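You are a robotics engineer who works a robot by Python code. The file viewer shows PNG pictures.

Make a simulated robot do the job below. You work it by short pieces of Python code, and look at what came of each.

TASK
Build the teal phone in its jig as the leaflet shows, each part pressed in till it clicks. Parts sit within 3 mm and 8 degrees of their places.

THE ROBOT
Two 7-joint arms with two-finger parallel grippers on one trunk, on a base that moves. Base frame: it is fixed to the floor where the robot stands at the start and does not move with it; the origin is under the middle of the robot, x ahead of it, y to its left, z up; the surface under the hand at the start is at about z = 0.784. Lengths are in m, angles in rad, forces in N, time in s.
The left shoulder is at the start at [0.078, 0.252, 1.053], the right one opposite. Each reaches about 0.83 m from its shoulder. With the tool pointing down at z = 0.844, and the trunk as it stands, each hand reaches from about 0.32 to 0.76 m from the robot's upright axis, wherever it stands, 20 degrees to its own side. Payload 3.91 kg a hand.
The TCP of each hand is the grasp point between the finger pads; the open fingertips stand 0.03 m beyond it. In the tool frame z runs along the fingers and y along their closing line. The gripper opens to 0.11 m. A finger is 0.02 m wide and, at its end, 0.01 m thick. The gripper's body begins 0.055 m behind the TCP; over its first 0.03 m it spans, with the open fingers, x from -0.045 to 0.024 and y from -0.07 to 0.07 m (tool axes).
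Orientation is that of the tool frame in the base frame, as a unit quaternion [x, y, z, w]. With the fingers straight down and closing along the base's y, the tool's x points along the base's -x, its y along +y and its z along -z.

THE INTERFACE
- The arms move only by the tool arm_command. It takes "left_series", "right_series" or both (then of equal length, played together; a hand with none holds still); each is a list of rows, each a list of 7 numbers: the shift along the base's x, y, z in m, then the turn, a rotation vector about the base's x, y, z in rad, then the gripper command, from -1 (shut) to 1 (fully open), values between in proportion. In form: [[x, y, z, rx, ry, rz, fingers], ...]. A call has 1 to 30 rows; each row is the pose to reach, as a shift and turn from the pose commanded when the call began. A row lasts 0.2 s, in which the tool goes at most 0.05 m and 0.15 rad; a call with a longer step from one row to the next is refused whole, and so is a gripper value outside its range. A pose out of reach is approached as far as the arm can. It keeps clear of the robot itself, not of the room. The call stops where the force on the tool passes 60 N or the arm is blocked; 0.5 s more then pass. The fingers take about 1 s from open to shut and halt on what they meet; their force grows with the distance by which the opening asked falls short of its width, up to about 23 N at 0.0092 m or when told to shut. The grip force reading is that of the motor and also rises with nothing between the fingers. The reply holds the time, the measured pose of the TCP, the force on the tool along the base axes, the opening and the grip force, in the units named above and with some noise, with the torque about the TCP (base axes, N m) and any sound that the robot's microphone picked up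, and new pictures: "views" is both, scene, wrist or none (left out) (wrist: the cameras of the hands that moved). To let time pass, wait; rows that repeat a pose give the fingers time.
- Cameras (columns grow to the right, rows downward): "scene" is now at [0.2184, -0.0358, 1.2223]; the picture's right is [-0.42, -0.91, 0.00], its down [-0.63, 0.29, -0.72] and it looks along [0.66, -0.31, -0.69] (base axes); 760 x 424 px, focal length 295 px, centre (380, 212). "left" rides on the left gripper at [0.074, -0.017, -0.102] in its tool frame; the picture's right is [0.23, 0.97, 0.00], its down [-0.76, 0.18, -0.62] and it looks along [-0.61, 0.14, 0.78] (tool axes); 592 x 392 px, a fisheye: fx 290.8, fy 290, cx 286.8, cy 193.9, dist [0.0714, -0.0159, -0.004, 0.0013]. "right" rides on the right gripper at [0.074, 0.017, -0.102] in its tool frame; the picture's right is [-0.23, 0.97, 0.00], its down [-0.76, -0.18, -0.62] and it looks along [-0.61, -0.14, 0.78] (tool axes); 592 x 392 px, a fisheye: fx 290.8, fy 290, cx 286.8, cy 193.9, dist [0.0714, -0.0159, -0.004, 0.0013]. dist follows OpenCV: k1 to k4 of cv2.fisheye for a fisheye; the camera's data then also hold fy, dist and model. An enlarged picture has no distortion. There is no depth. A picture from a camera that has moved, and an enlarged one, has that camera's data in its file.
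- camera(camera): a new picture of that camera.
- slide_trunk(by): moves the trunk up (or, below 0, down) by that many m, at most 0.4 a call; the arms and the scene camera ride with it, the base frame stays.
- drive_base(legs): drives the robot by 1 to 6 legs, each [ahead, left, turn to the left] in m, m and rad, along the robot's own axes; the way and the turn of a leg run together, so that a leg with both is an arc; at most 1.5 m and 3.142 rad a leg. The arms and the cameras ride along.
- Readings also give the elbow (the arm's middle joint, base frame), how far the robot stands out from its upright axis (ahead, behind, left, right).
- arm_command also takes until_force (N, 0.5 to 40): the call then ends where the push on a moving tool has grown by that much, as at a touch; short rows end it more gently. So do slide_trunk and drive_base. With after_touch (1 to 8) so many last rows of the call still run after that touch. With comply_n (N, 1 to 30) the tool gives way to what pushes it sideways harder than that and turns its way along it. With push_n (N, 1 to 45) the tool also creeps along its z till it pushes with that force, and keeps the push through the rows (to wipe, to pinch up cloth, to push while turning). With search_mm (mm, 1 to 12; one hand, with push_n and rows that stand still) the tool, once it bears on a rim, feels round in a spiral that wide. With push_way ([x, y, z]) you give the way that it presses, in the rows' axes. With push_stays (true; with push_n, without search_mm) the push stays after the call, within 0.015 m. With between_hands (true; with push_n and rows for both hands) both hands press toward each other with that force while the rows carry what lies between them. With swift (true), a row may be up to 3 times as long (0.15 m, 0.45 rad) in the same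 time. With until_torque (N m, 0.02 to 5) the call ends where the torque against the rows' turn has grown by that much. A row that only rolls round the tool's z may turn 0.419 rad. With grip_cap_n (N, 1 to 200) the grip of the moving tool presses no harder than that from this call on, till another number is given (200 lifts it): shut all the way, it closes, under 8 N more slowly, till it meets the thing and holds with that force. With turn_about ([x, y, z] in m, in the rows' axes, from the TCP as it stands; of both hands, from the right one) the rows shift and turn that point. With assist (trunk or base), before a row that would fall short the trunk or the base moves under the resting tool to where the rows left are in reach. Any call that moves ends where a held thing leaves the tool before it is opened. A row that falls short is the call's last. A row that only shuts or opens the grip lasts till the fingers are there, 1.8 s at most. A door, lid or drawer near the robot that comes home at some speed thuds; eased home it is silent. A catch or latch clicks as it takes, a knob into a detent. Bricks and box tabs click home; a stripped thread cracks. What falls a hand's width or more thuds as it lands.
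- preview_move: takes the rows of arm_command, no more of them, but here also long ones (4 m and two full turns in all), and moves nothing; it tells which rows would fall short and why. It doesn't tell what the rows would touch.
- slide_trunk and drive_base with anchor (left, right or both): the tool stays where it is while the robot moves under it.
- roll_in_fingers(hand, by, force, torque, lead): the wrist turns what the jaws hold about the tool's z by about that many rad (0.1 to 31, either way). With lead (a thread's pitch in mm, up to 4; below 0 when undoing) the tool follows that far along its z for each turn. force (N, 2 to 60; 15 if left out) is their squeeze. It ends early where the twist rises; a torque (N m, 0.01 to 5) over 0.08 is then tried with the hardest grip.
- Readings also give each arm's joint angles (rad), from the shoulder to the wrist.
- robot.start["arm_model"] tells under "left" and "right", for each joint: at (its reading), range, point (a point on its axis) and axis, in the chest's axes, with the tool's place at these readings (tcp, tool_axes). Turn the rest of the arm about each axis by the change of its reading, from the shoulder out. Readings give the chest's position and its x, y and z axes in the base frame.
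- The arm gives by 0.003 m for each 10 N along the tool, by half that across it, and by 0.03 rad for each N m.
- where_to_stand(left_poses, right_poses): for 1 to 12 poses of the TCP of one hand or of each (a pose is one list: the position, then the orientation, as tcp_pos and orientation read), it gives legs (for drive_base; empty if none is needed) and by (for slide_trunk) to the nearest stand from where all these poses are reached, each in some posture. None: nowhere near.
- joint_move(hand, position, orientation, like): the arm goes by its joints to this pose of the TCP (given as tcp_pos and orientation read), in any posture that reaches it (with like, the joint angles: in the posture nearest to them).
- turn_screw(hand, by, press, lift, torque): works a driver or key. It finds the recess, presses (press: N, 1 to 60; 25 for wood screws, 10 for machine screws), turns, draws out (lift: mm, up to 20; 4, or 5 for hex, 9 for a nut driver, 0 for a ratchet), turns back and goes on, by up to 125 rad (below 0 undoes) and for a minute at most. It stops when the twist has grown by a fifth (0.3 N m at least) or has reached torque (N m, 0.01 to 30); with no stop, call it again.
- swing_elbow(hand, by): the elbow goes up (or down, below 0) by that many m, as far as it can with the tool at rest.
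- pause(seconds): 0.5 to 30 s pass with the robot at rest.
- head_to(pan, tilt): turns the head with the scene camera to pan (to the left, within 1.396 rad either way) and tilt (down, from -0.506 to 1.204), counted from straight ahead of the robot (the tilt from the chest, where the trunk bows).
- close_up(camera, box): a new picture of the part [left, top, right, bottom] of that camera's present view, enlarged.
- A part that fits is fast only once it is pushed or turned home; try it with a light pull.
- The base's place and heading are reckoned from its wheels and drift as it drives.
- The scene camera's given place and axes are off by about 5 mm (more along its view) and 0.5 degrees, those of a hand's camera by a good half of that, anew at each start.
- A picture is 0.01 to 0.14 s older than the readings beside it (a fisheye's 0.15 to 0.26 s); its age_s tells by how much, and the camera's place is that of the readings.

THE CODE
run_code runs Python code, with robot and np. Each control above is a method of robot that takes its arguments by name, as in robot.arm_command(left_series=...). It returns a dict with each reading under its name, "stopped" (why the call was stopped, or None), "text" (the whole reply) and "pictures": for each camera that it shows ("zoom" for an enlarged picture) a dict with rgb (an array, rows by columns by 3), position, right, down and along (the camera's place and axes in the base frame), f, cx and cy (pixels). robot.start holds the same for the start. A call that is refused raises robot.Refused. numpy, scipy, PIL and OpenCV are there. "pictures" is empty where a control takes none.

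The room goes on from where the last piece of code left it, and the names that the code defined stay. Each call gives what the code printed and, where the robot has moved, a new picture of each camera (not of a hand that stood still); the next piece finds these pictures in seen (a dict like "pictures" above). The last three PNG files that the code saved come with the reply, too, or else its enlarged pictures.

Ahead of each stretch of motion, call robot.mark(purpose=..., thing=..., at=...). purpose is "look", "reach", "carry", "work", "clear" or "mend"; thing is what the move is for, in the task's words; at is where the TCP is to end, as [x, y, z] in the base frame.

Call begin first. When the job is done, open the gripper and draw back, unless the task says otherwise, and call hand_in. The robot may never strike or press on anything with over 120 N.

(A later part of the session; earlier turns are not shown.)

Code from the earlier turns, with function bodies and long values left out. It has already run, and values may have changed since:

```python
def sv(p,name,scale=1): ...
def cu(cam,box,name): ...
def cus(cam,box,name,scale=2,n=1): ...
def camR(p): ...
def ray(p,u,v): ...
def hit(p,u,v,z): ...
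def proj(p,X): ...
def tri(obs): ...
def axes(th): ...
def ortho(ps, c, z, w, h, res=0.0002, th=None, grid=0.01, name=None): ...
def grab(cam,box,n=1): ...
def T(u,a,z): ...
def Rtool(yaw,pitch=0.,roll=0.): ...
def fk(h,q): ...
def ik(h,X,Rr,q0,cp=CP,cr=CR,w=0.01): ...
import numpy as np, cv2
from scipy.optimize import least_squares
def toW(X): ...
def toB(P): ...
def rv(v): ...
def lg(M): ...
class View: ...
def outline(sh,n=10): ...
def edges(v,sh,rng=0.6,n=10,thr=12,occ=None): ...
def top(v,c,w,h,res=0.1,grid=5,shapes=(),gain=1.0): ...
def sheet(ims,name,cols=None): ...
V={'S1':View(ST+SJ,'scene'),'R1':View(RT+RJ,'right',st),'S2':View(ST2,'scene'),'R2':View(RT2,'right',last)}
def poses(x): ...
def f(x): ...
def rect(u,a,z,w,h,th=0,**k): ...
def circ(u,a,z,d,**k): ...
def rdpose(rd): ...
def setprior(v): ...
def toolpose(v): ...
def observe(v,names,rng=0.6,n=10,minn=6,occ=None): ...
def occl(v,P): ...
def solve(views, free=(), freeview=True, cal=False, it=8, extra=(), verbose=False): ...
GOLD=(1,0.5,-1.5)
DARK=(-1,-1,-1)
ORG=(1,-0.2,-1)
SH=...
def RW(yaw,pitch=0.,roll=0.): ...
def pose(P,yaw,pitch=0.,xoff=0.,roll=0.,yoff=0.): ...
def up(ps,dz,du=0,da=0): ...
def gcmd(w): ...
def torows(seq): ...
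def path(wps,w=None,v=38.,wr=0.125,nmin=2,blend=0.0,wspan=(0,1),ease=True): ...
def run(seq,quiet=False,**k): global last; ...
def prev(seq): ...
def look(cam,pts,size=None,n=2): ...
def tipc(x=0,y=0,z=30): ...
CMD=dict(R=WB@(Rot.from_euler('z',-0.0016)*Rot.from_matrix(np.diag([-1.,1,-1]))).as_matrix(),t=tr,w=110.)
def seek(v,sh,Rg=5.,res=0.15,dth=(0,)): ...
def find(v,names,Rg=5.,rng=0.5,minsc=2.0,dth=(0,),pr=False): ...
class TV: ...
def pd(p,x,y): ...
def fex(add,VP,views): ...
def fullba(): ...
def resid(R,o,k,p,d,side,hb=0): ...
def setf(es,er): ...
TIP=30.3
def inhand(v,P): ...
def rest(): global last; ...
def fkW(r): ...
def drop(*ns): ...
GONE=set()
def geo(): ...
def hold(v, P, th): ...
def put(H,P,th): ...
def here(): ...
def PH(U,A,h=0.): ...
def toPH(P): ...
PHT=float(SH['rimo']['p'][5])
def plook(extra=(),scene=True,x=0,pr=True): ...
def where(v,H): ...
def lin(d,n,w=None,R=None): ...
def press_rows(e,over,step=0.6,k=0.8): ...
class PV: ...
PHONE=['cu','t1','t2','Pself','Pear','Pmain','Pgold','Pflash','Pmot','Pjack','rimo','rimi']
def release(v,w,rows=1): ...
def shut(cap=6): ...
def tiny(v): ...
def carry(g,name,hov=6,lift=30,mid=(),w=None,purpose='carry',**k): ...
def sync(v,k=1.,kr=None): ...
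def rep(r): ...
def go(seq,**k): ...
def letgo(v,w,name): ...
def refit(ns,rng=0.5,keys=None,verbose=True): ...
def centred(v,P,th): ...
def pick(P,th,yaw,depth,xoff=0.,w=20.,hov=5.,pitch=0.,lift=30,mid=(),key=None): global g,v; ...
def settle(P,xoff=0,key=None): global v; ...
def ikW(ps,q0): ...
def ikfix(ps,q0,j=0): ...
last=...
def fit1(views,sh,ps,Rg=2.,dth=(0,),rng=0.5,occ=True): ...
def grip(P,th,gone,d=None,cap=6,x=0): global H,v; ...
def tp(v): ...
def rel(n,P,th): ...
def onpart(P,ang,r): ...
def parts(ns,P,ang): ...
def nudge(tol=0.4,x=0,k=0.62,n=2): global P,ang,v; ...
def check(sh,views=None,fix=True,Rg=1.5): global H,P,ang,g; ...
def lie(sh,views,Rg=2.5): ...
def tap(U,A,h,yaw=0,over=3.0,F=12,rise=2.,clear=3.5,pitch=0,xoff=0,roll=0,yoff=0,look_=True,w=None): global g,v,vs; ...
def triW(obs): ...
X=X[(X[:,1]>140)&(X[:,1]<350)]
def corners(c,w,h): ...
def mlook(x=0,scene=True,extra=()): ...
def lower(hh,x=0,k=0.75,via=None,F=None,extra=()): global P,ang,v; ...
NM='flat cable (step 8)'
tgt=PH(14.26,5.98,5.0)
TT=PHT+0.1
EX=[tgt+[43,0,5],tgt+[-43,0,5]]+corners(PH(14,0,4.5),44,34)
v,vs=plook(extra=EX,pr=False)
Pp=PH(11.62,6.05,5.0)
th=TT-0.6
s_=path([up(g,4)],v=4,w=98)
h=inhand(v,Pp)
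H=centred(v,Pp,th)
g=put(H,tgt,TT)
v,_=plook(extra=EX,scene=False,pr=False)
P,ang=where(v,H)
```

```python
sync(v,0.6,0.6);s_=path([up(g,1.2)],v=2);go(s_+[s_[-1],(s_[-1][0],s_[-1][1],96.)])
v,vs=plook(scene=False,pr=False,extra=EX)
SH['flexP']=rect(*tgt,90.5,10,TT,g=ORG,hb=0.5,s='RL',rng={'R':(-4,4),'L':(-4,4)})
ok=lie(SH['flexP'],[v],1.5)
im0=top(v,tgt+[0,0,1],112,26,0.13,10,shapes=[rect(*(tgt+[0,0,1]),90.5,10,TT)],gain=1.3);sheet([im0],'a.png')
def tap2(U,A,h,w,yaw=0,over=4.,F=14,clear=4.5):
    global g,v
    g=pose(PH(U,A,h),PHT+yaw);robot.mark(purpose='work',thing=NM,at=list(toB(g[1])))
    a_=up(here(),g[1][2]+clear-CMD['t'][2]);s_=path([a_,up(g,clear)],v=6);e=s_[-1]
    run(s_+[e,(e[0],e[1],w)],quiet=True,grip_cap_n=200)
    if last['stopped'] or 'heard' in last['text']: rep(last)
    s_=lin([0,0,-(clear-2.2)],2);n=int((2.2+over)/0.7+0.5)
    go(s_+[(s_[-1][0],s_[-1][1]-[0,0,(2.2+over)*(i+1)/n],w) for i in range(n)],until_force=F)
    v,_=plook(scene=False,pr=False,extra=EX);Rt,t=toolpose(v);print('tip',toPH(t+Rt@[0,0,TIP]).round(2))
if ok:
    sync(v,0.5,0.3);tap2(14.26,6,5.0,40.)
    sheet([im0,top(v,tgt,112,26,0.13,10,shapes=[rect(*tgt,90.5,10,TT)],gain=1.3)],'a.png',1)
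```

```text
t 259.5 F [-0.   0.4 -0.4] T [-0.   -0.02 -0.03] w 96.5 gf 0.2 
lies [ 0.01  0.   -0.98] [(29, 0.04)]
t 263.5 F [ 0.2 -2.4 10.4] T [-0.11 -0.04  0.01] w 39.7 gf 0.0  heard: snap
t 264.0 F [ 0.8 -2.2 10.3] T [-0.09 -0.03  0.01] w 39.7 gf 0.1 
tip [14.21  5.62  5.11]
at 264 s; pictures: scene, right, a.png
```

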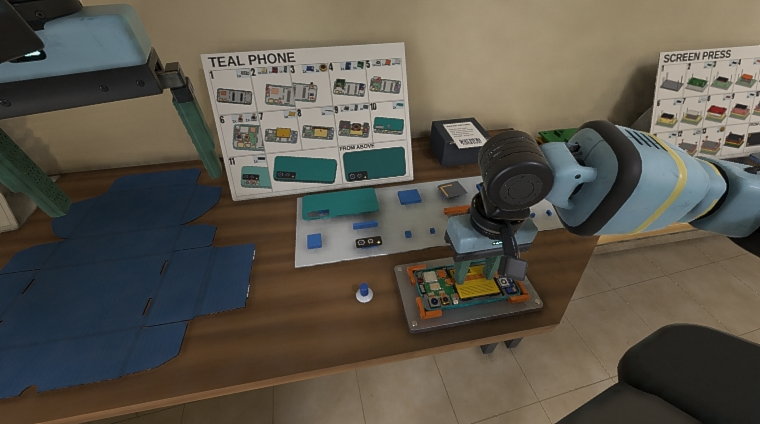

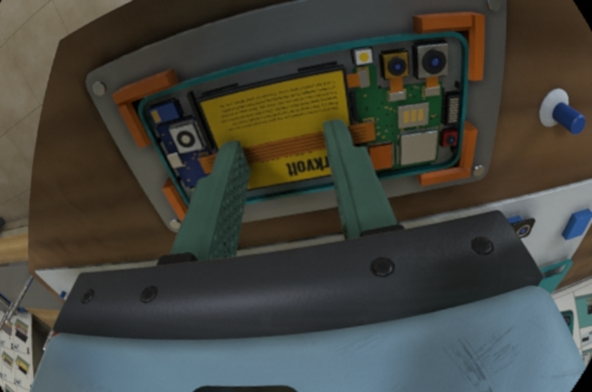

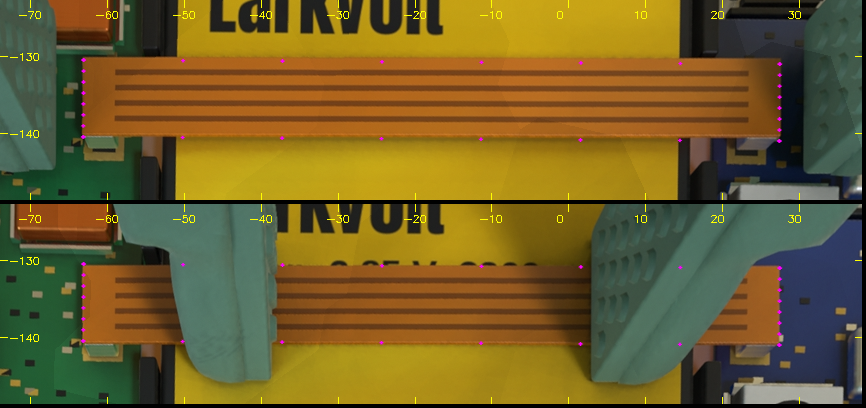

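```python
L9=grab('scene',[332,112,376,140],6);L10=grab('scene',[368,110,412,138],6)
sv(L9,'a.png',2);sv(L10,'b.png',2)
```

```text
at 264 s; pictures: a.png, b.png
```

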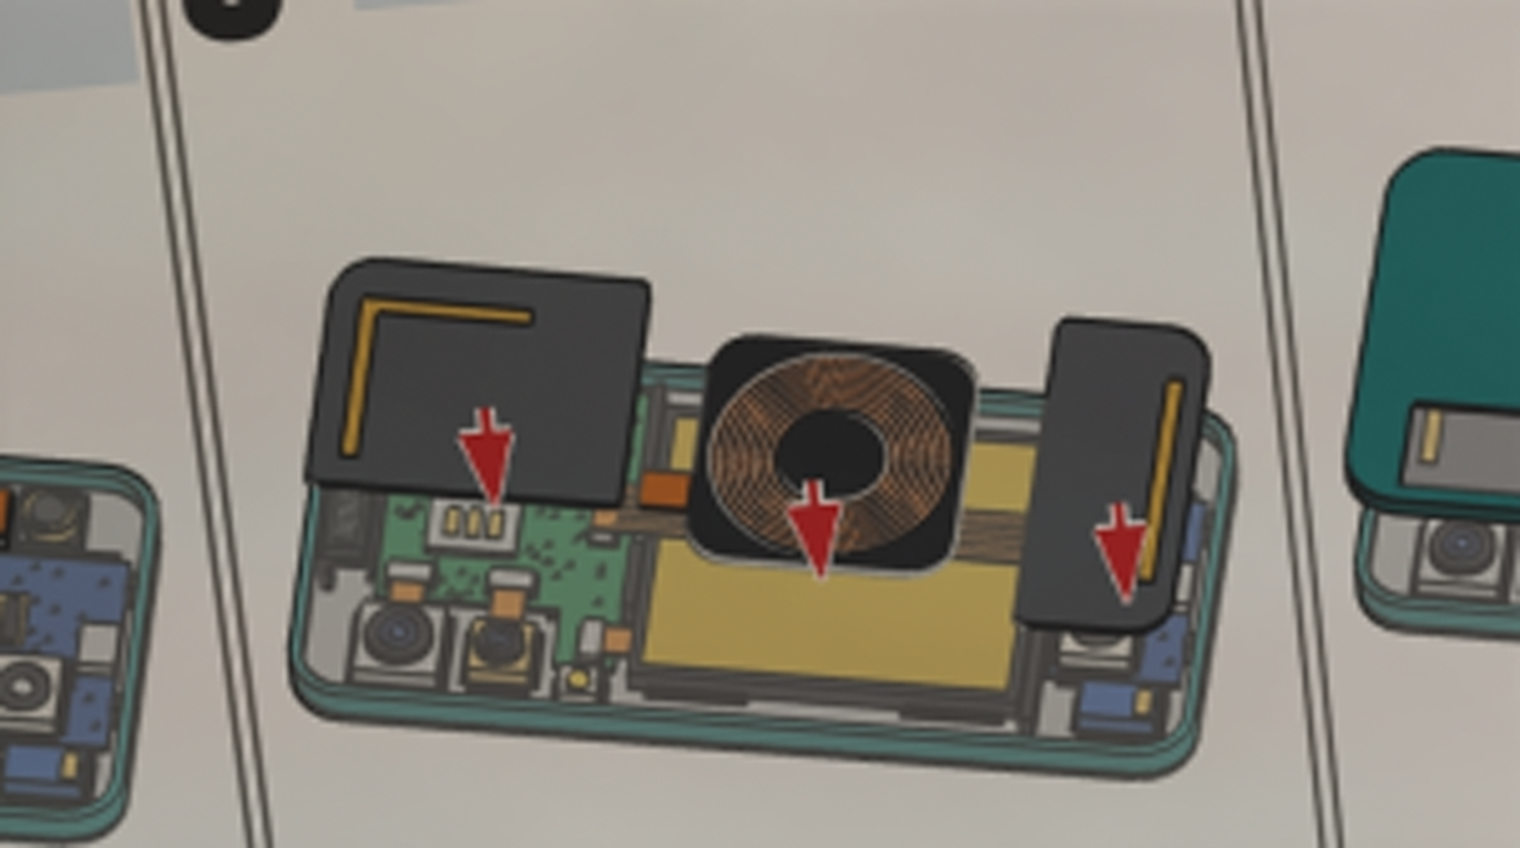

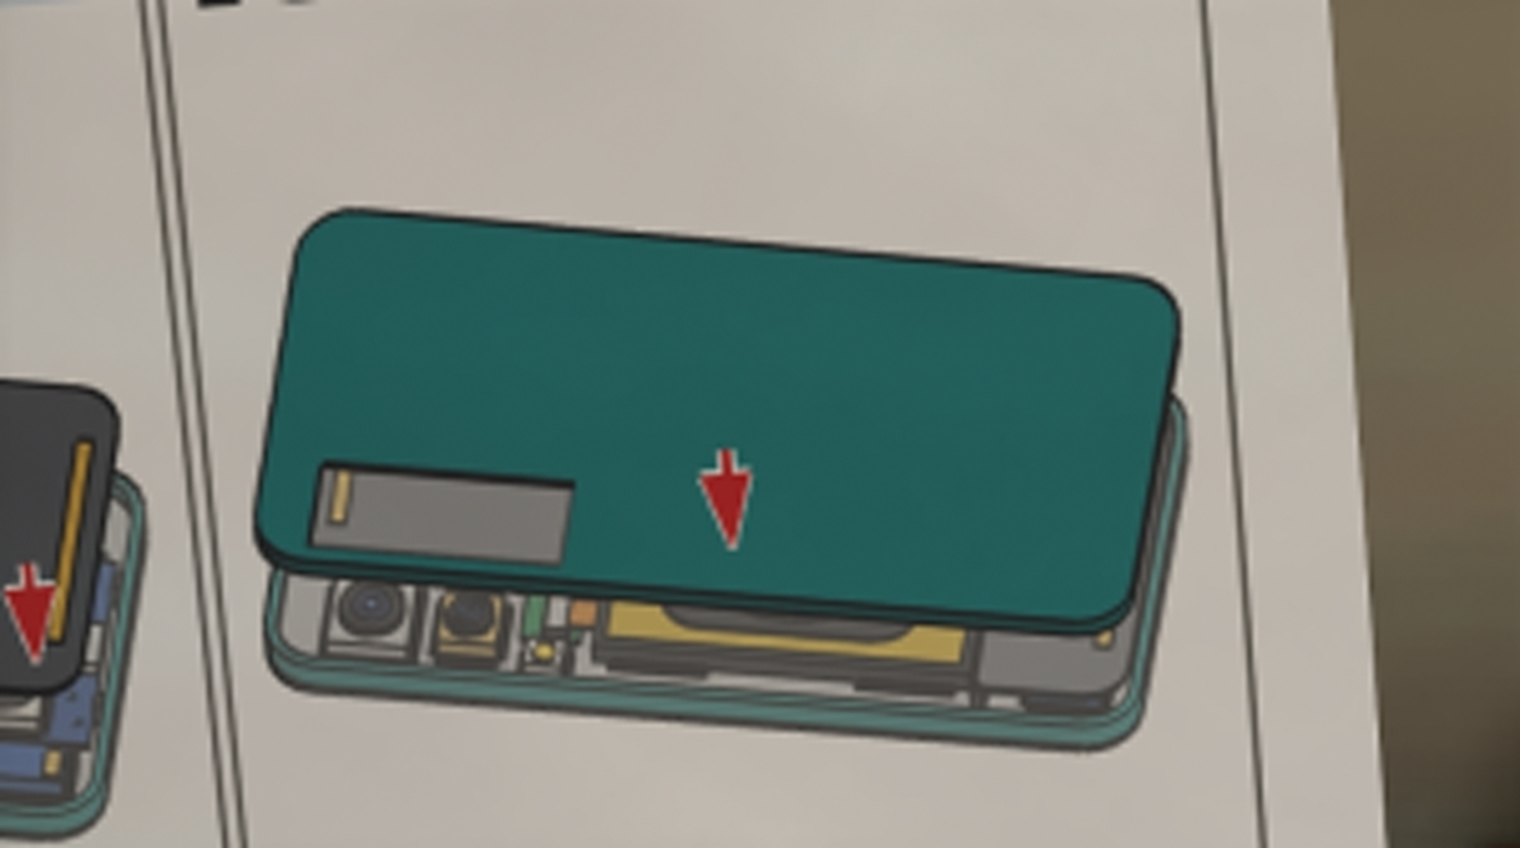

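```python
A_=np.c_[X[:,0],X[:,2],np.ones(len(X))];cf=least_squares(lambda c:A_@c-X[:,1],[0,0.57,-280],loss='soft_l1').x;print(cf)
nrm=np.array([cf[0],-1,cf[1]]);e1=np.array([1,cf[0],0.]);e1/=np.linalg.norm(e1);e2=np.cross(nrm/np.linalg.norm(nrm),e1)
def lp(p,x,y):
    w=View([p],'scene');setprior(w);d=w.R@pd(p,x/2,y/2);t=-(nrm@w.o+cf[2])/(nrm@d);Q=w.o+t*d;return np.array([Q@e1,Q@e2])
k9=[((398,632),(-62,-25,6.1)),((578,680),(-29.5,-31.35,4.7)),((1143,702),(71.5,-27,4.4)),((642,662),(-19,-27,4.5)),((1010,691),(47,-27,4.5)),((675,417),(-19,27,4.5)),((411,570),(-62,-9.5,3.1)),((513,578),(-44,-9.5,3.1))]
k10=[((371,604),(-62,-25,6.1)),((543,652),(-29.5,-31.35,4.7)),((607,635),(-19,-27,4.5)),((963,665),(47,-27,4.5))]
def drw(x,Q,j):
    az,el=x[:2];M=np.array([[np.cos(az),np.sin(az),0],[-np.sin(az)*np.sin(el),np.cos(az)*np.sin(el),np.cos(el)]]);return x[2+3*j]*(M@np.asarray(Q,float))+x[3+3*j:5+3*j]
def ff(x): return np.concatenate([drw(x,Q,0)-lp(L9,*q) for q,Q in k9]+[drw(x,Q,1)-lp(L10,*q) for q,Q in k10])
s=least_squares(ff,np.r_[0.2,1.0,0.4,lp(L9,760,560),0.4,lp(L10,730,540)]);xs=s.x;print(np.degrees(xs[:2]),xs[[2,5]],(s.fun/xs[2]).round(1))
def inv(p,j,q,z): return least_squares(lambda y:drw(xs,[y[0],y[1],z],j)-lp(p,*q),[0,0]).x
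Le=inv(L10,1,(338,523),6.);Se=inv(L10,1,(1102,646),6.);print('L end',Le,'strip end',Se,'coil near',inv(L10,1,(790,634),5.3),'cover arrow',inv(L10,1,(731,551),6))
for q,Q in (((348,456),Le),((1147,581),Se)):
    s=least_squares(lambda y:drw(xs,[Q[0],Q[1],y[0]],0)-lp(L9,*q),[30]);print('hover z',s.x,s.fun/xs[2])
for z in (44,46,48): print(z,'coil',inv(L9,0,(830,455),z),'strip mid',inv(L9,0,(1161.5,480.5),z),'Lend',inv(L9,0,(348,456),z))
print('arrow tips',[inv(L9,0,q,5.5) for q in((494,507),(821,580),(1127,604))])
new=dict(pl1=rect(35,100.5,793.2,54,48,8.4,g=DARK,hb=1.1,tr=7,n=16),pl2=rect(187.3,94,793.2,28,66,-0.43,g=DARK,hb=1.1,tr=8,n=16),coilb=rect(129.6,89.6,792.9,46,48,11.3,g=DARK,hb=0.8,tr=9,n=16,rng={'L':(-4,14)}))
SH.update(new)
for n in new: SH[n]['ps']=[3,3,1,2,2,3]
ks=['S1','S2','R1','R2','R4','R14','R25']
for k in ks: find(V[k],list(new),2.)
solve(list(V.values()),list(new),freeview=False);refit(list(new),1.0,ks,False);refit(list(new)+['L1','L2','stp'],0.4,ks)
sheet([top(V['R25'],SH['pl1']['p'][:3],76,76,0.18,10,shapes=[SH['pl1'],SH['L1']]),top(V['R14'],SH['coilb']['p'][:3],76,76,0.18,10,shapes=[SH['coilb']]),top(V['R14'],SH['pl2']['p'][:3],50,76,0.18,10,shapes=[SH['pl2']])],'a.png')
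```

```text
[  -0.0092    0.5754 -286.2372]
[11.9197 51.5442] [0.4236 0.4262] [ 0.2  0.2  0.2  0.2  0.2  0.  -0.2 -0.3 -0.3 -0.   0.2  0.1 -0.1 -0.1 -0.2 -0.1 -0.   0.1  0.3  0.1 -0.3 -0.3  0.   0.1]
L end [-70.1835  -8.0259] strip end [ 72.1442 -21.773 ] coil near [ 14.5555 -23.9095] cover arrow [ 1.4045 -7.3692]
hover z [31.7566] [0.6892 0.    ]
hover z [31.36] [-1.0342  0.    ]
44 coil [15.5555 -9.4112] strip mid [75.0699 -9.3178] Lend [-68.8496 -17.682 ]
46 coil [ 15.8836 -10.9653] strip mid [ 75.398  -10.8719] Lend [-68.5215 -19.2361]
48 coil [ 16.2116 -12.5194] strip mid [ 75.726 -12.426] Lend [-68.1935 -20.7902]
arrow tips [array([-48.4958,   3.717 ]), array([10.8674, -6.642 ]), array([65.9657, -6.8047])]
pl1 [ 34.95  99.61 793.23  55.44  47.9    8.63] [0.02 0.03 0.03]
pl2 [187.25  94.01 793.28  27.85  65.8   -0.42] [0.02 0.02 0.03]
coilb [129.01  89.4  793.01  47.88  49.03  11.3 ] [0.02 0.03 0.03]
L1 [ 14.56  95.39 793.43   3.18  34.     8.5 ] [0.15 0.99 0.02]
L2 [ 25.69 112.85 793.45  30.     3.21   8.53] [0.99 0.15 0.02]
stp [195.78  93.94 793.45   3.16  44.2   -0.43] [0.01 0.01 0.01]
at 264 s; pictures: a.png
```

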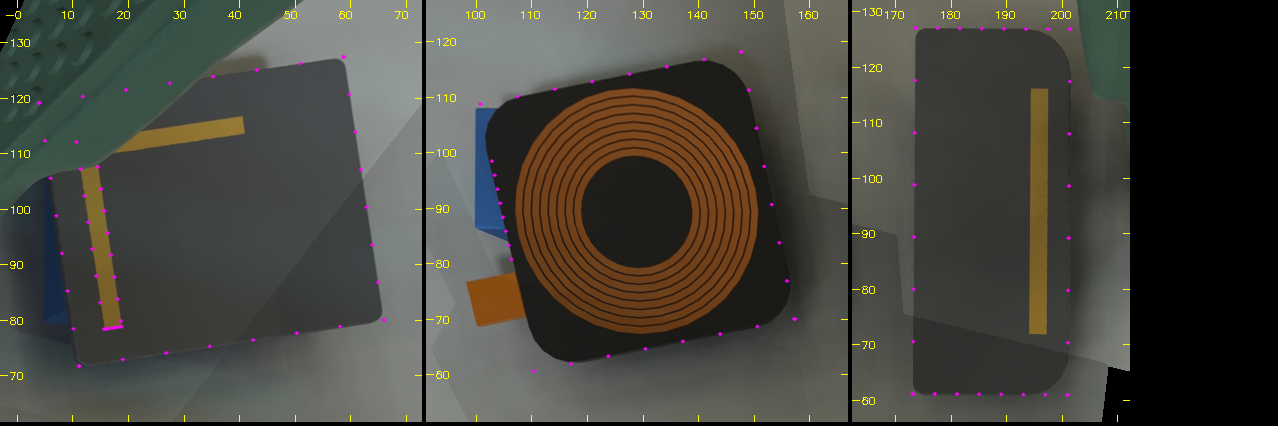

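```python
NM='charging coil (step 9)';Pp=SH['coilb']['p'][:3].copy();th=SH['coilb']['p'][5]
EXTRA=corners(Pp,30,30)+corners(SH['pl2']['p'],10,40)
drop('fb2')
h=pick(Pp,th,90,1.6,w=60,hov=6,lift=30,key='R27')
sheet([top(v,Pp,76,76,0.18,10,shapes=[SH['coilb']])],'a.png')
```

```text
t 268.7 F [-0.2 -0.3 -0. ] T [-0.01  0.01 -0.01] w 60.1 gf 0.1 
[('coilb', 36, 0.17)] 4 140
  vis-fk [-0.2  0.6  0.1] tip err [ 0.54 -0.17 -0.55] q [ 1.9  1.  -1.2  1.2  1.4 -1.6 -1.4]
t 270.4 F [-0.3 -0.1 -0.4] T [-0.01  0.03 -0.01] w 60.1 gf 0.0 
[('coilb', 33, 0.17)] 4 132
  vis-fk [-1.   0.  -0.8] tip err [ 0.   -0.36 -0.34] q [ 1.9  1.  -1.2  1.2  1.4 -1.6 -1.4]
in hand [ 0.07 -0.36 28.36] depth 1.94
at 270 s; pictures: scene, right, a.png
```

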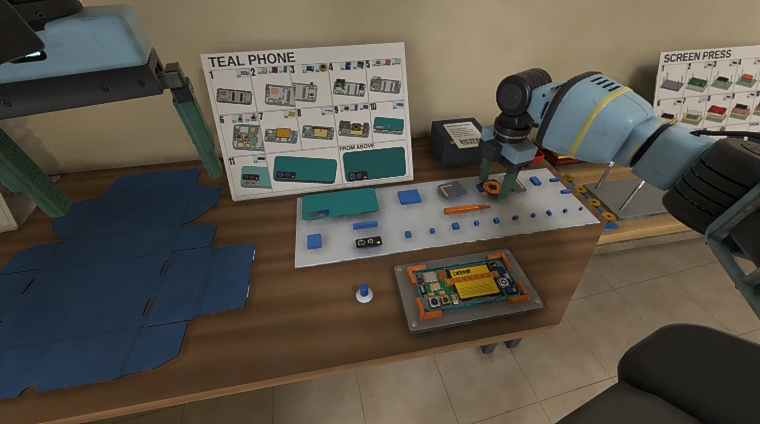

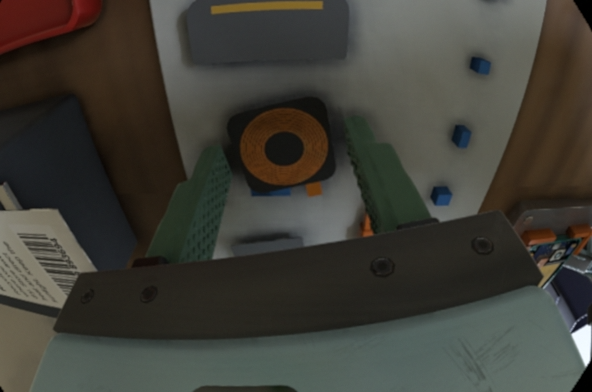

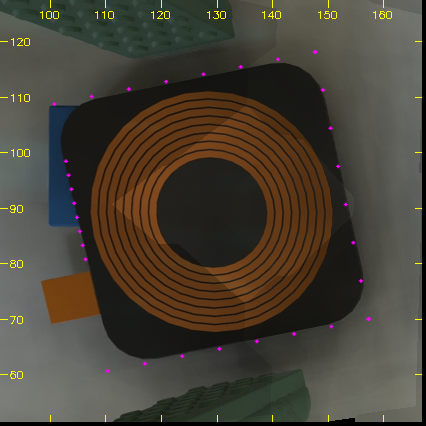

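```python
V['R28']=v
for s_ in 'BT':
    sh=dict(SH['coilb'],s=s_,rng={s_:(-10,10)})
    o=fit1([V[k] for k in ['S1','S2','R1','R2','R4','R14','R27','R28']],sh,[1e-3,3,3,1e-3,1e-3,1],1.0);print(s_,o['p'].round(2),o['sd'][:3].round(2),o['stat'])
print(toolpose(v)[1][2]-TIP);tiny(v)
```

```text
B [129.01  89.82 792.11  47.88  49.03  11.45] [0.   0.02 0.05] [(16, 0.09), (16, 0.04), (16, 0.06), (16, 0.02), (16, 0.01), (16, 0.02), (16, 0.02)]
T [129.01  88.57 794.01  47.88  49.03  11.42] [0.   0.04 0.06] [(16, 0.1), (16, 0.06), (16, 0.06), (16, 0.05), (16, 0.03), (16, 0.02), (16, 0.02)]
791.0700008522826
at 270 s; pictures: a.png
```

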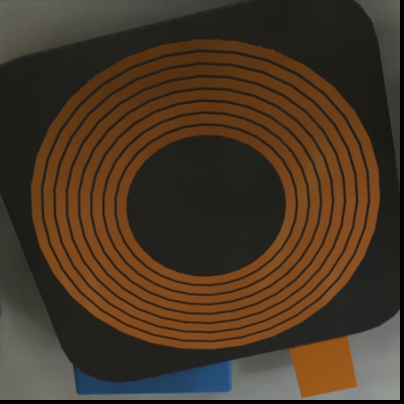

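```python
Pp=np.array([129.01,89.2,793.06]);th=11.42;Tl=rv([np.radians(2.3),0,0])
Rg_=Tl@RW(th+90);g=(Rg_,Pp-Rg_@[0,0,TIP-1.8])
sync(v,0.6,0.5);s_=path([g],v=4);go(s_+[s_[-1],(g[0],g[1],0.)],grip_cap_n=6);drop('coilb')
v,_=mlook(scene=False);Rt,t=toolpose(v);hp=inhand(v,Pp);print(hp)
H=(np.round(Rt.T@Tl@rv([0,0,np.radians(th)])),hp*[1,0,1]);sync(v,0.6,0.5)
tgt=PH(13.95,0,5.9);TT=PHT-0.2;g=put(H,tgt,TT);carry(g,NM,6,32)
EX=corners(PH(14,0,4.5),44,34)
v,vs=plook(extra=EX);P,ang=where(v,H);print(P-tgt,ang)
COIL=lambda P:circ(*(P+[0,0,0.15]),20,g=(-1,-0.3,0))
o=check(COIL(P))
sheet([top(w,P,76,60,0.18,10,shapes=[rect(*P,47.8,47.8,ang[2]),COIL(P)],gain=1.3) for w in (v,vs)],'a.png')
```

```text
t 272.8 F [ 0.1 -0.2  0. ] T [ 0.05 -0.02  0.02] w 47.6 gf 6.2 
[] 3 98
  vis-fk [-1.   0.3 -0.4] tip err [-0.28 -0.12  0.11] q [ 1.9  1.  -1.2  1.2  1.4 -1.6 -1.3]
[ 0.3063 -0.0638 28.6165]
t 276.2 F [-0.   0.1  0.1] T [0.02 0.01 0.01] w 47.6 gf 6.3 
[('oa11', 9, 0.19), ('ob11', 6, 0.35)] 9 265
  vis-fk [-0.8  0.4 -0.3] tip err [0.02 0.22 0.44] q [ 1.8  1.1 -1.3  2.2  1.5 -1.7 -0.2]
[0.0293 0.2281 6.4427] [-0.342   0.1947 -0.68  ]
slip [0.11 0.   0.  ] [(60, 0.03)]
at 276 s; pictures: scene, right, a.png
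```

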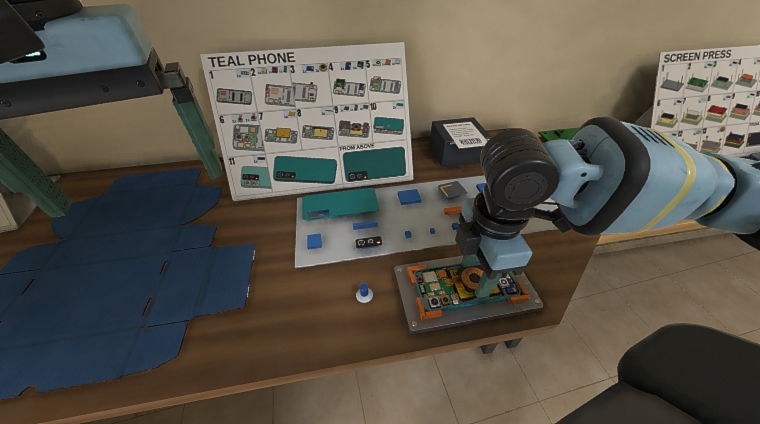

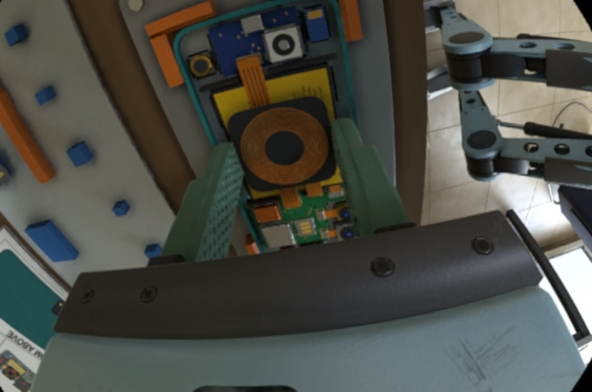

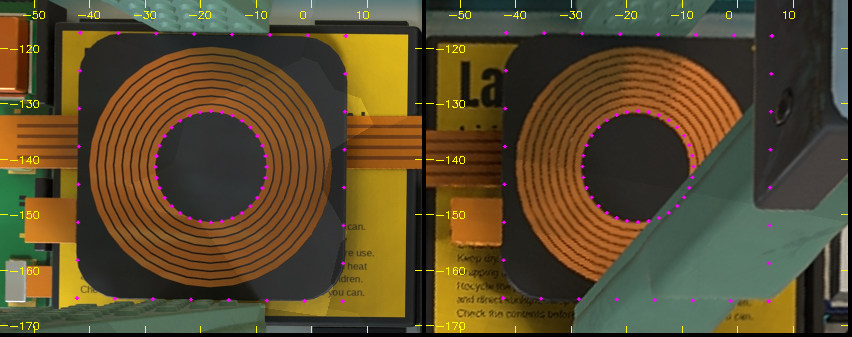

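```python
lower(1.6,extra=EX);tiny(v)
if nudge(0.7):
    go([(CMD['R'],CMD['t'],54.)]);v,vs=plook(scene=False,pr=False,extra=EX);tiny(v)
    if lie(COIL(tgt),[v],2):
        sync(v,0.5,0.3);tap2(14,1,5.9,14.,yaw=90);tiny(v)
```

```text
t 277.7 F [-0.1 -0.4  0.1] T [-0.    0.01  0.  ] w 47.6 gf 5.9 
off [0.3  0.35 2.34] [-0.31  0.2  -0.05]
t 278.8 F [-0.   0.  -0.6] T [ 0.03  0.04 -0.01] w 53.6 gf 0.1 
lies [-0.21  0.45  0.  ] [(60, 0.01)]
t 282.9 F [ 1.2 -0.3 11.3] T [-0.09 -0.04  0.01] w 13.8 gf 0.0  heard: snap
t 283.4 F [0.7 0.2 9.8] T [-0.09 -0.03  0.  ] w 13.8 gf 0.0 
tip [13.71  0.83  6.12]
at 283 s; pictures: scene, right, a.png
```

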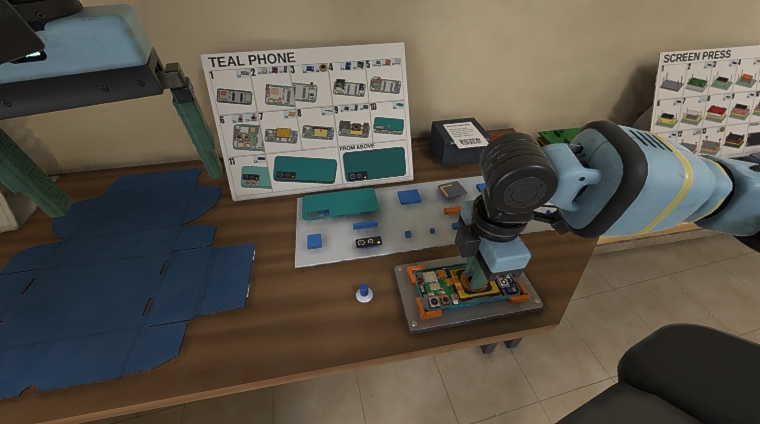

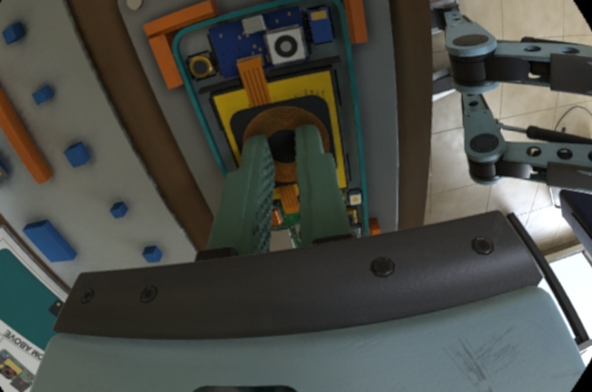

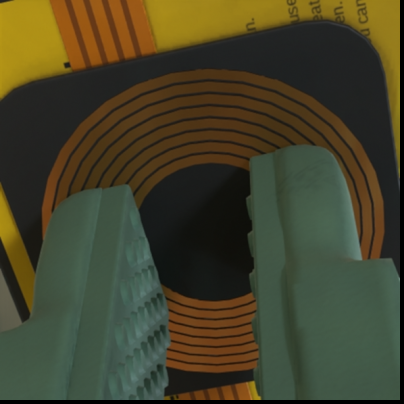

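```python
o=fit1([v],COIL(tgt),[3,3,1e-3,.05,.05,1],1.5);print('coil',toPH(o['p']).round(2),o['stat']);SH['coilP']=o;PHONE.append('coilP')
NM='narrow grey cover plate (step 9)';Pp=SH['pl2']['p'][:3].copy();th=SH['pl2']['p'][5];EXTRA=corners(Pp,10,44)
h=pick(Pp,th,0,1.7,w=38,hov=6,lift=30,key='R29')
if 1.0<TIP-h[2]<2.6:
    STP=rel('stp',Pp,th);grip(Pp,th,[]);drop('pl2','stp')
    tgt=PH(64,0,6.2);TT=PHT;g=put(H,tgt,TT);carry(g,NM,6,30);drop('jkP','moP','spkP')
    v,vs=plook(extra=EX,scene=False);P,ang=where(v,H);print(P-tgt,ang)
    STRIP=lambda P,a:rect(*onpart(P,[0,0,a],STP),3.16,44.2,a,g=GOLD)
    o=check(STRIP(P,ang[2]))
    sheet([top(v,P,60,90,0.22,10,shapes=[rect(*P,27.85,65.8,ang[2])],gain=1.3)],'a.png')
```

```text
coil [13.96  0.03  6.05] [(29, 0.01)]
t 287.6 F [ 0.  -0.1  0.1] T [ 0.    0.   -0.03] w 37.3 gf 0.0 
[] 8 298
  vis-fk [-0.2  0.4  0.5] tip err [-0.05  0.43  1.02] q [ 1.9  1.  -1.2  1.   1.4 -1.6  0.3]
t 289.2 F [-0.1 -0.3 -0.4] T [-0.02  0.   -0.03] w 37.3 gf 0.2 
[] 8 298
  vis-fk [-1.3  0.8  0.6] tip err [ 0.22 -0.84 -0.11] q [ 1.9  1.  -1.2  1.   1.4 -1.6  0.3]
in hand [-0.83  0.23 28.49] depth 1.81
t 291.0 F [ 0.1 -0.  -0.5] T [ 0.01 -0.02  0.01] w 27.9 gf 5.3 
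[] 8 291
  vis-fk [-0.9  0.8  0.4] tip err [-0.07 -0.82 -0.11] q [ 1.9  1.  -1.2  1.   1.4 -1.6  0.3]
H [-0.82 -0.   28.49]
t 294.4 F [ 0.2  0.1 -0.2] T [ 0.01 -0.01  0.01] w 27.9 gf 4.8 
[('ob-1-1', 20, 0.17), ('oa-11', 9, 0.16), ('ob-11', 10, 0.25), ('oa11', 9, 0.17)] 13 382
  vis-fk [-0.5  0.5  0.1] tip err [ 0.3   0.25 -0.41] q [ 1.7  1.3 -1.2  2.3  1.5 -1.6  1.2]
[0.3068 0.2475 5.588 ] [-0.0846  0.2251 -0.4046]
slip [ 0.02 -0.04 -0.12] [(60, 0.01)]
at 294 s; pictures: scene, right, a.png
```

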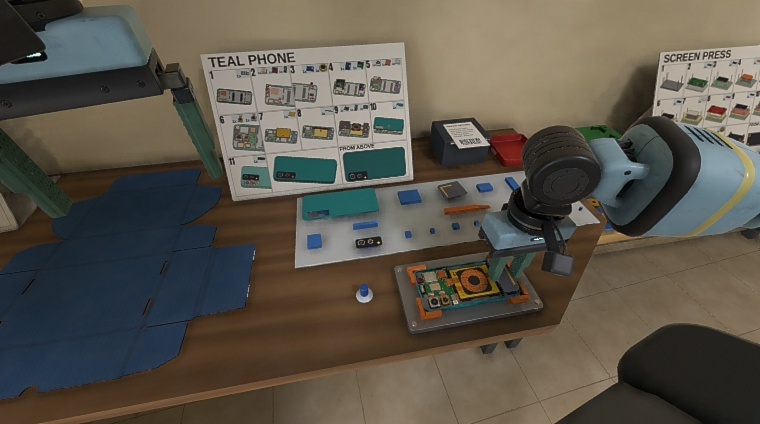

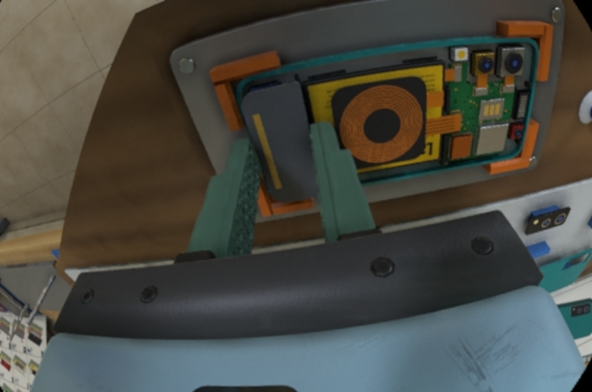

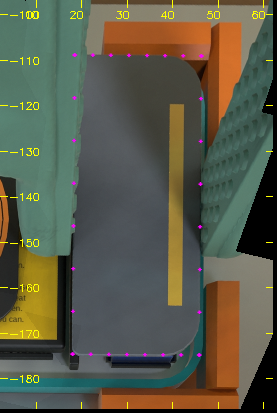

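```python
lower(2.0,extra=EX);tiny(v)
if nudge(0.6):
    go([(CMD['R'],CMD['t'],33.)]);v,vs=plook(scene=False,pr=False,extra=EX);tiny(v)
    if lie(STRIP(tgt,TT),[v],2):
        sync(v,0.5,0.3);tap2(64,0,6.2,4.);tiny(v)
```

```text
t 295.8 F [ 0.5 -0.5  0.1] T [0.02 0.01 0.  ] w 27.9 gf 4.6 
off [-0.35  0.15  2.48] [-0.12  0.21 -0.03]
t 296.8 F [-0.1  0.  -0.3] T [-0.01 -0.04 -0.02] w 32.8 gf 0.1 
lies [ 0.6   0.14 -0.13] [(60, 0.01)]
t 300.6 F [ 1.4 -0.9 11.4] T [ 0.   -0.05  0.  ] w 3.4 gf 0.0  heard: snap
t 301.1 F [ 1.  -0.7 11.7] T [-0.03 -0.07 -0.01] w 3.4 gf 0.1 
tip [63.73  0.21  6.53]
at 301 s; pictures: scene, right, a.png
```

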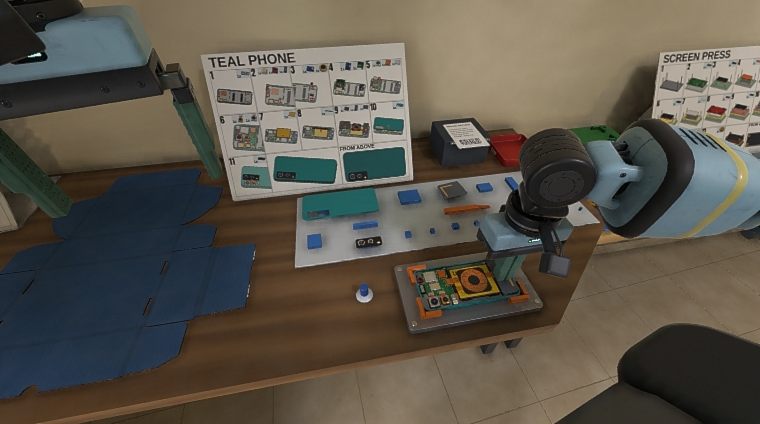

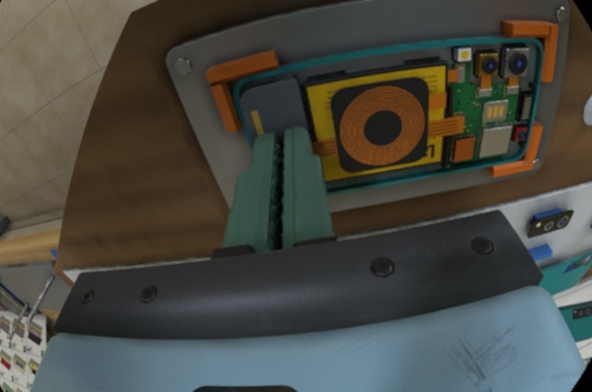

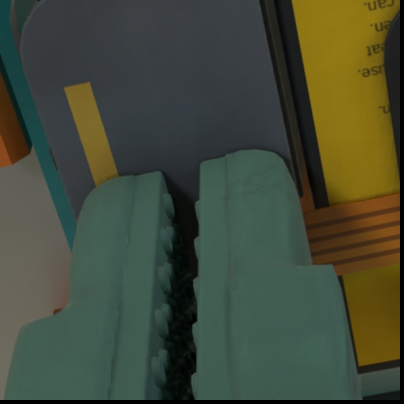

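```python
o=fit1([v],STRIP(tgt,TT),[3,3,1e-3,.05,.05,0.3],1.0);print('strip',toPH(o['p']).round(2),o['p'][5]-PHT,o['stat']);SH['stpP']=o;PHONE.append('stpP')
NM='wide grey cover plate (step 9)';Pp=SH['pl1']['p'][:3].copy();th=8.57;EXTRA=corners(Pp,36,30)
h=pick(Pp,th,0,1.7,w=66,hov=6,lift=30,key='R30')
vs=look('scene',[PH(-40,0),PH(40,0),PH(0,0)],n=4);find(vs,[n for n in PHONE if n not in GONE],1.5,minsc=2.5);solve([vs])
sheet([top(PV(vs),(0,0,4.5),176,90,0.16,10,gain=1.3)],'a.png')
if 1.0<TIP-h[2]<2.6:
    L1R=rel('L1',Pp,th);L2R=rel('L2',Pp,th);grip(Pp,th,[]);drop('pl1','L1','L2')
```

```text
strip [73.05 -0.01  6.37] -0.04654653430802813 [(23, 0.01)]
t 304.2 F [ 0.4 -0.2 -0.2] T [-0.01  0.03  0.02] w 65.6 gf 0.0 
[] 3 100
  vis-fk [-0.9  0.5  0.4] tip err [-0.19 -0.67 -0.3 ] q [ 1.9  0.8 -1.2  1.2  1.3 -1.6  0.4]
t 305.6 F [-0.1 -0.1  0.1] T [0. 0. 0.] w 65.6 gf 0.0 
[] 3 102
  vis-fk [-0.6  1.3  0.8] tip err [0.12 0.34 0.16] q [ 1.9  0.8 -1.2  1.2  1.3 -1.6  0.4]
in hand [ 0.32  0.16 28.76] depth 1.54
t 307.3 F [0.2 0.3 0.4] T [-0.   -0.02 -0.03] w 54.9 gf 3.8 
[] 3 107
  vis-fk [-0.8  1.3  0.8] tip err [-0.06  0.37  0.15] q [ 1.9  0.8 -1.2  1.2  1.3 -1.6  0.4]
H [ 0.37 -0.   28.74]
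at 307 s; pictures: scene, right, a.png
```

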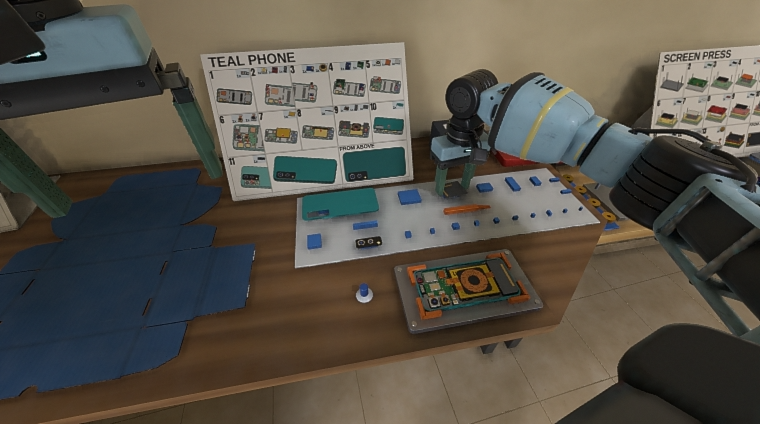

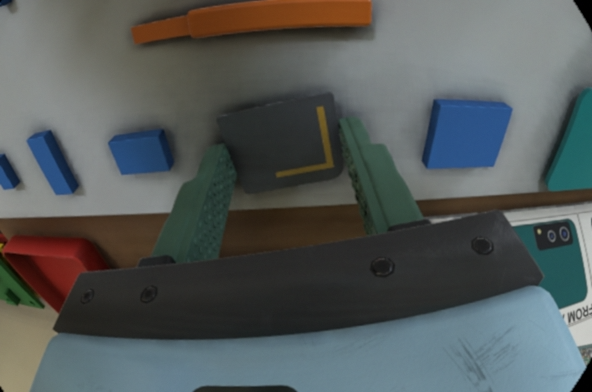

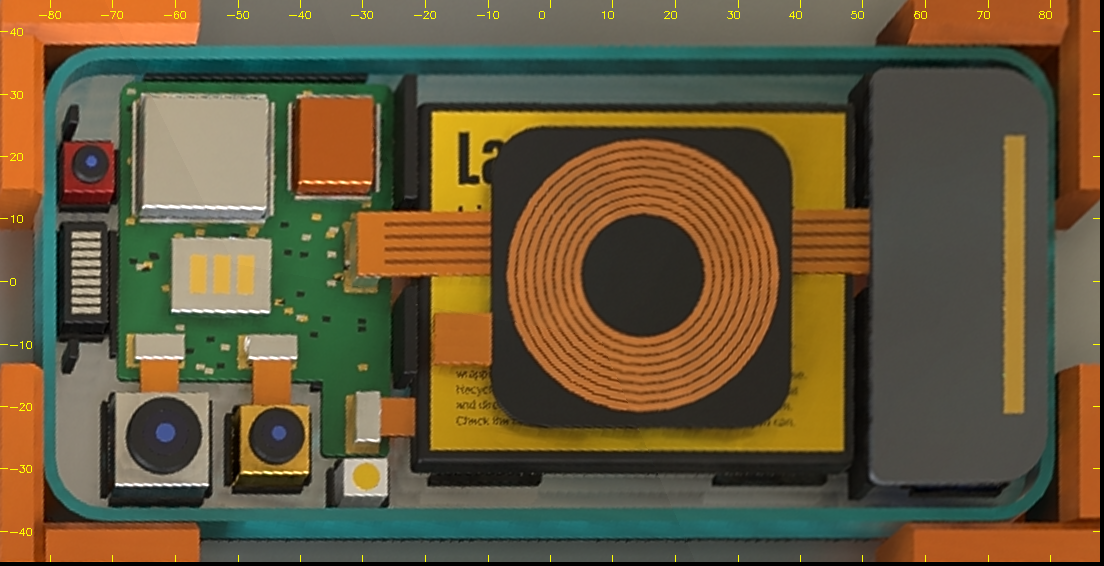

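```python
tgt=PH(-49.9,10,6.2);TT=PHT;g=put(H,tgt,TT);carry(g,NM,6,32);drop('selfP')
v,vs=plook(extra=EX,scene=False);P,ang=where(v,H);print(P-tgt,ang)
LS=lambda P,a:dict(SH['L1'],p=np.r_[onpart(P,[0,0,a],L1R),3.18,34,a-0.07])
o=check(LS(P,ang[2]))
lower(1.9,extra=EX);tiny(v)
if nudge(0.6):
    go([(CMD['R'],CMD['t'],61.)]);v,vs=plook(scene=False,pr=False,extra=EX);tiny(v)
    if lie(LS(tgt,TT),[v],2):
        sync(v,0.5,0.3);tap2(-50,10,6.2,14.);tiny(v)
        o=fit1([v],LS(tgt,TT),[3,3,1e-3,.05,.05,0.3],1.5);print('L',(o['p']-LS(tgt,TT)['p']).round(2),o['stat'])
```

```text
t 308.6 F [-0.   0.5  0.1] T [ 0.02 -0.01  0.05] w 44.7 gf 0.0 stopped in row 5 (right hand): the held thing left the tool; the commanded pose is now the measured one stopped in row 5 (right hand): the held thing left the tool; the commanded pose is now the measured one
t 309.4 F [ 0.3  0.2 -0.4] T [ 0.02  0.01 -0.01] w 32.6 gf 0.1 
[] 0 0
  vis-fk [-1.1  1.3  1.4] tip err [-0.69  0.33 -0.7 ] q [ 1.9  0.9 -1.2  1.6  1.4 -1.7  0.8]
[ 78.2062 154.8967  26.3865] [-0.127  -0.1422  5.6428]
slip [0. 0. 0.] []
Traceback (most recent call last):
  File "code101", line 5, in <module>
    lower(1.9,extra=EX);tiny(v)
    ~~~~~^^^^^^^^^^^^^^
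  File "code82", line 4, in lower
    go(seq,**({'until_force':F} if F else {}));v,_=plook(x=x,scene=False,pr=False,extra=extra);P,ang=where(v,H);print('off',(P-tgt).round(2),(ang-[0,0,TT]).round(2))
    ~~^^^^^^^^^^^^^^^^^^^^^^^^^^^^^^^^^^^^^^^^
  File "code35", line 7, in go
    run(seq,quiet=True,**k)
    ~~~^^^^^^^^^^^^^^^^^^^^
AssertionError: 74
at 311 s; pictures: scene, right, 4143_zoom.png, 4144_zoom.png
```

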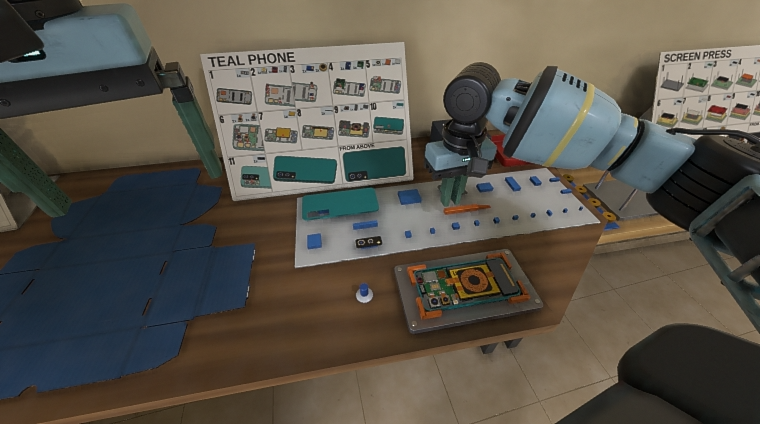

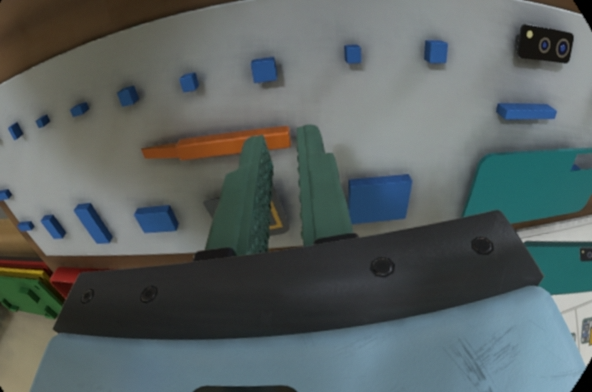

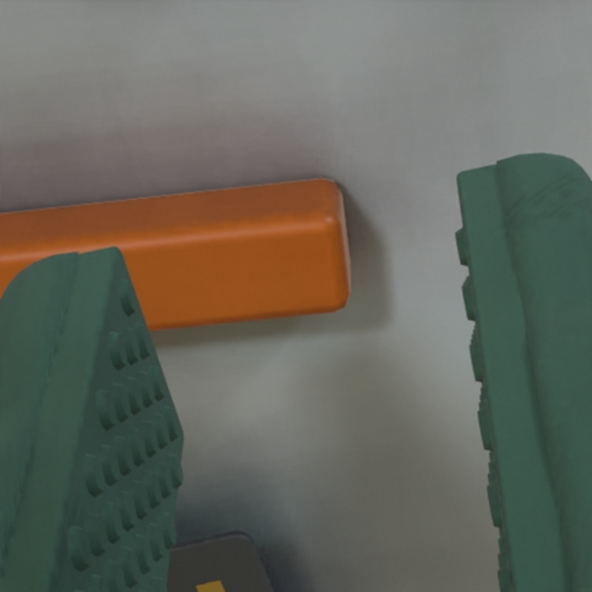

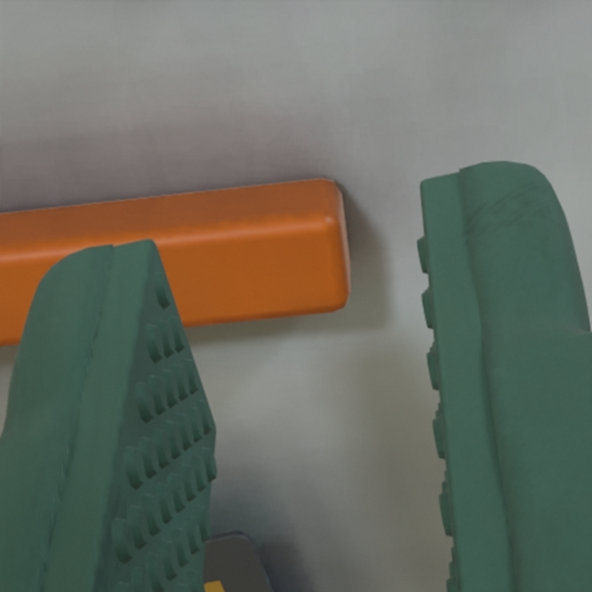

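```python
def carry(g,name,hov=6,lift=30,mid=(),w=None,purpose='carry',cap=None,**k):
    seq=path([up(here(),lift)]+list(mid)+[up(g,lift),up(g,hov)],blend=0.65,w=w,wspan=(0.2,1),**k);t_=prev(seq)
    if 'every row' not in t_: print(t_);raise RuntimeError('reach')
    robot.mark(purpose=purpose,thing=name,at=list(toB(g[1])));run(seq,quiet=True)
    if last['stopped'] or 'heard' in last['text']: rep(last)
    if last['stopped']: tiny(v);raise RuntimeError('stopped')
    rest()
rest();c=np.array([35,100,793.2])
v=look('right',[c,SH['fb1']['p'][:3],SH['fb3']['p'][:3],SH['fb4']['p'][:3],SH['g2']['p'][:3]]);find(v,[n for n in geo() if n not in PHONE],3.5,minsc=2.5);solve([v])
vs=look('scene',[c,PH(0,0),[-170,0,792],[200,0,792]],n=3);find(vs,geo(),1.5,minsc=2.5);solve([vs])
sheet([top(w,c,100,90,0.22,10,shapes=[SH['pl1'],SH['L1']],gain=1.3) for w in (v,vs,V['R30'])],'a.png')
```

```text
t 311.7 F [0.1 0.4 0. ] T [0.01 0.02 0.  ] w 0.0 gf 0.0
at 312 s; pictures: scene, right, a.png
```

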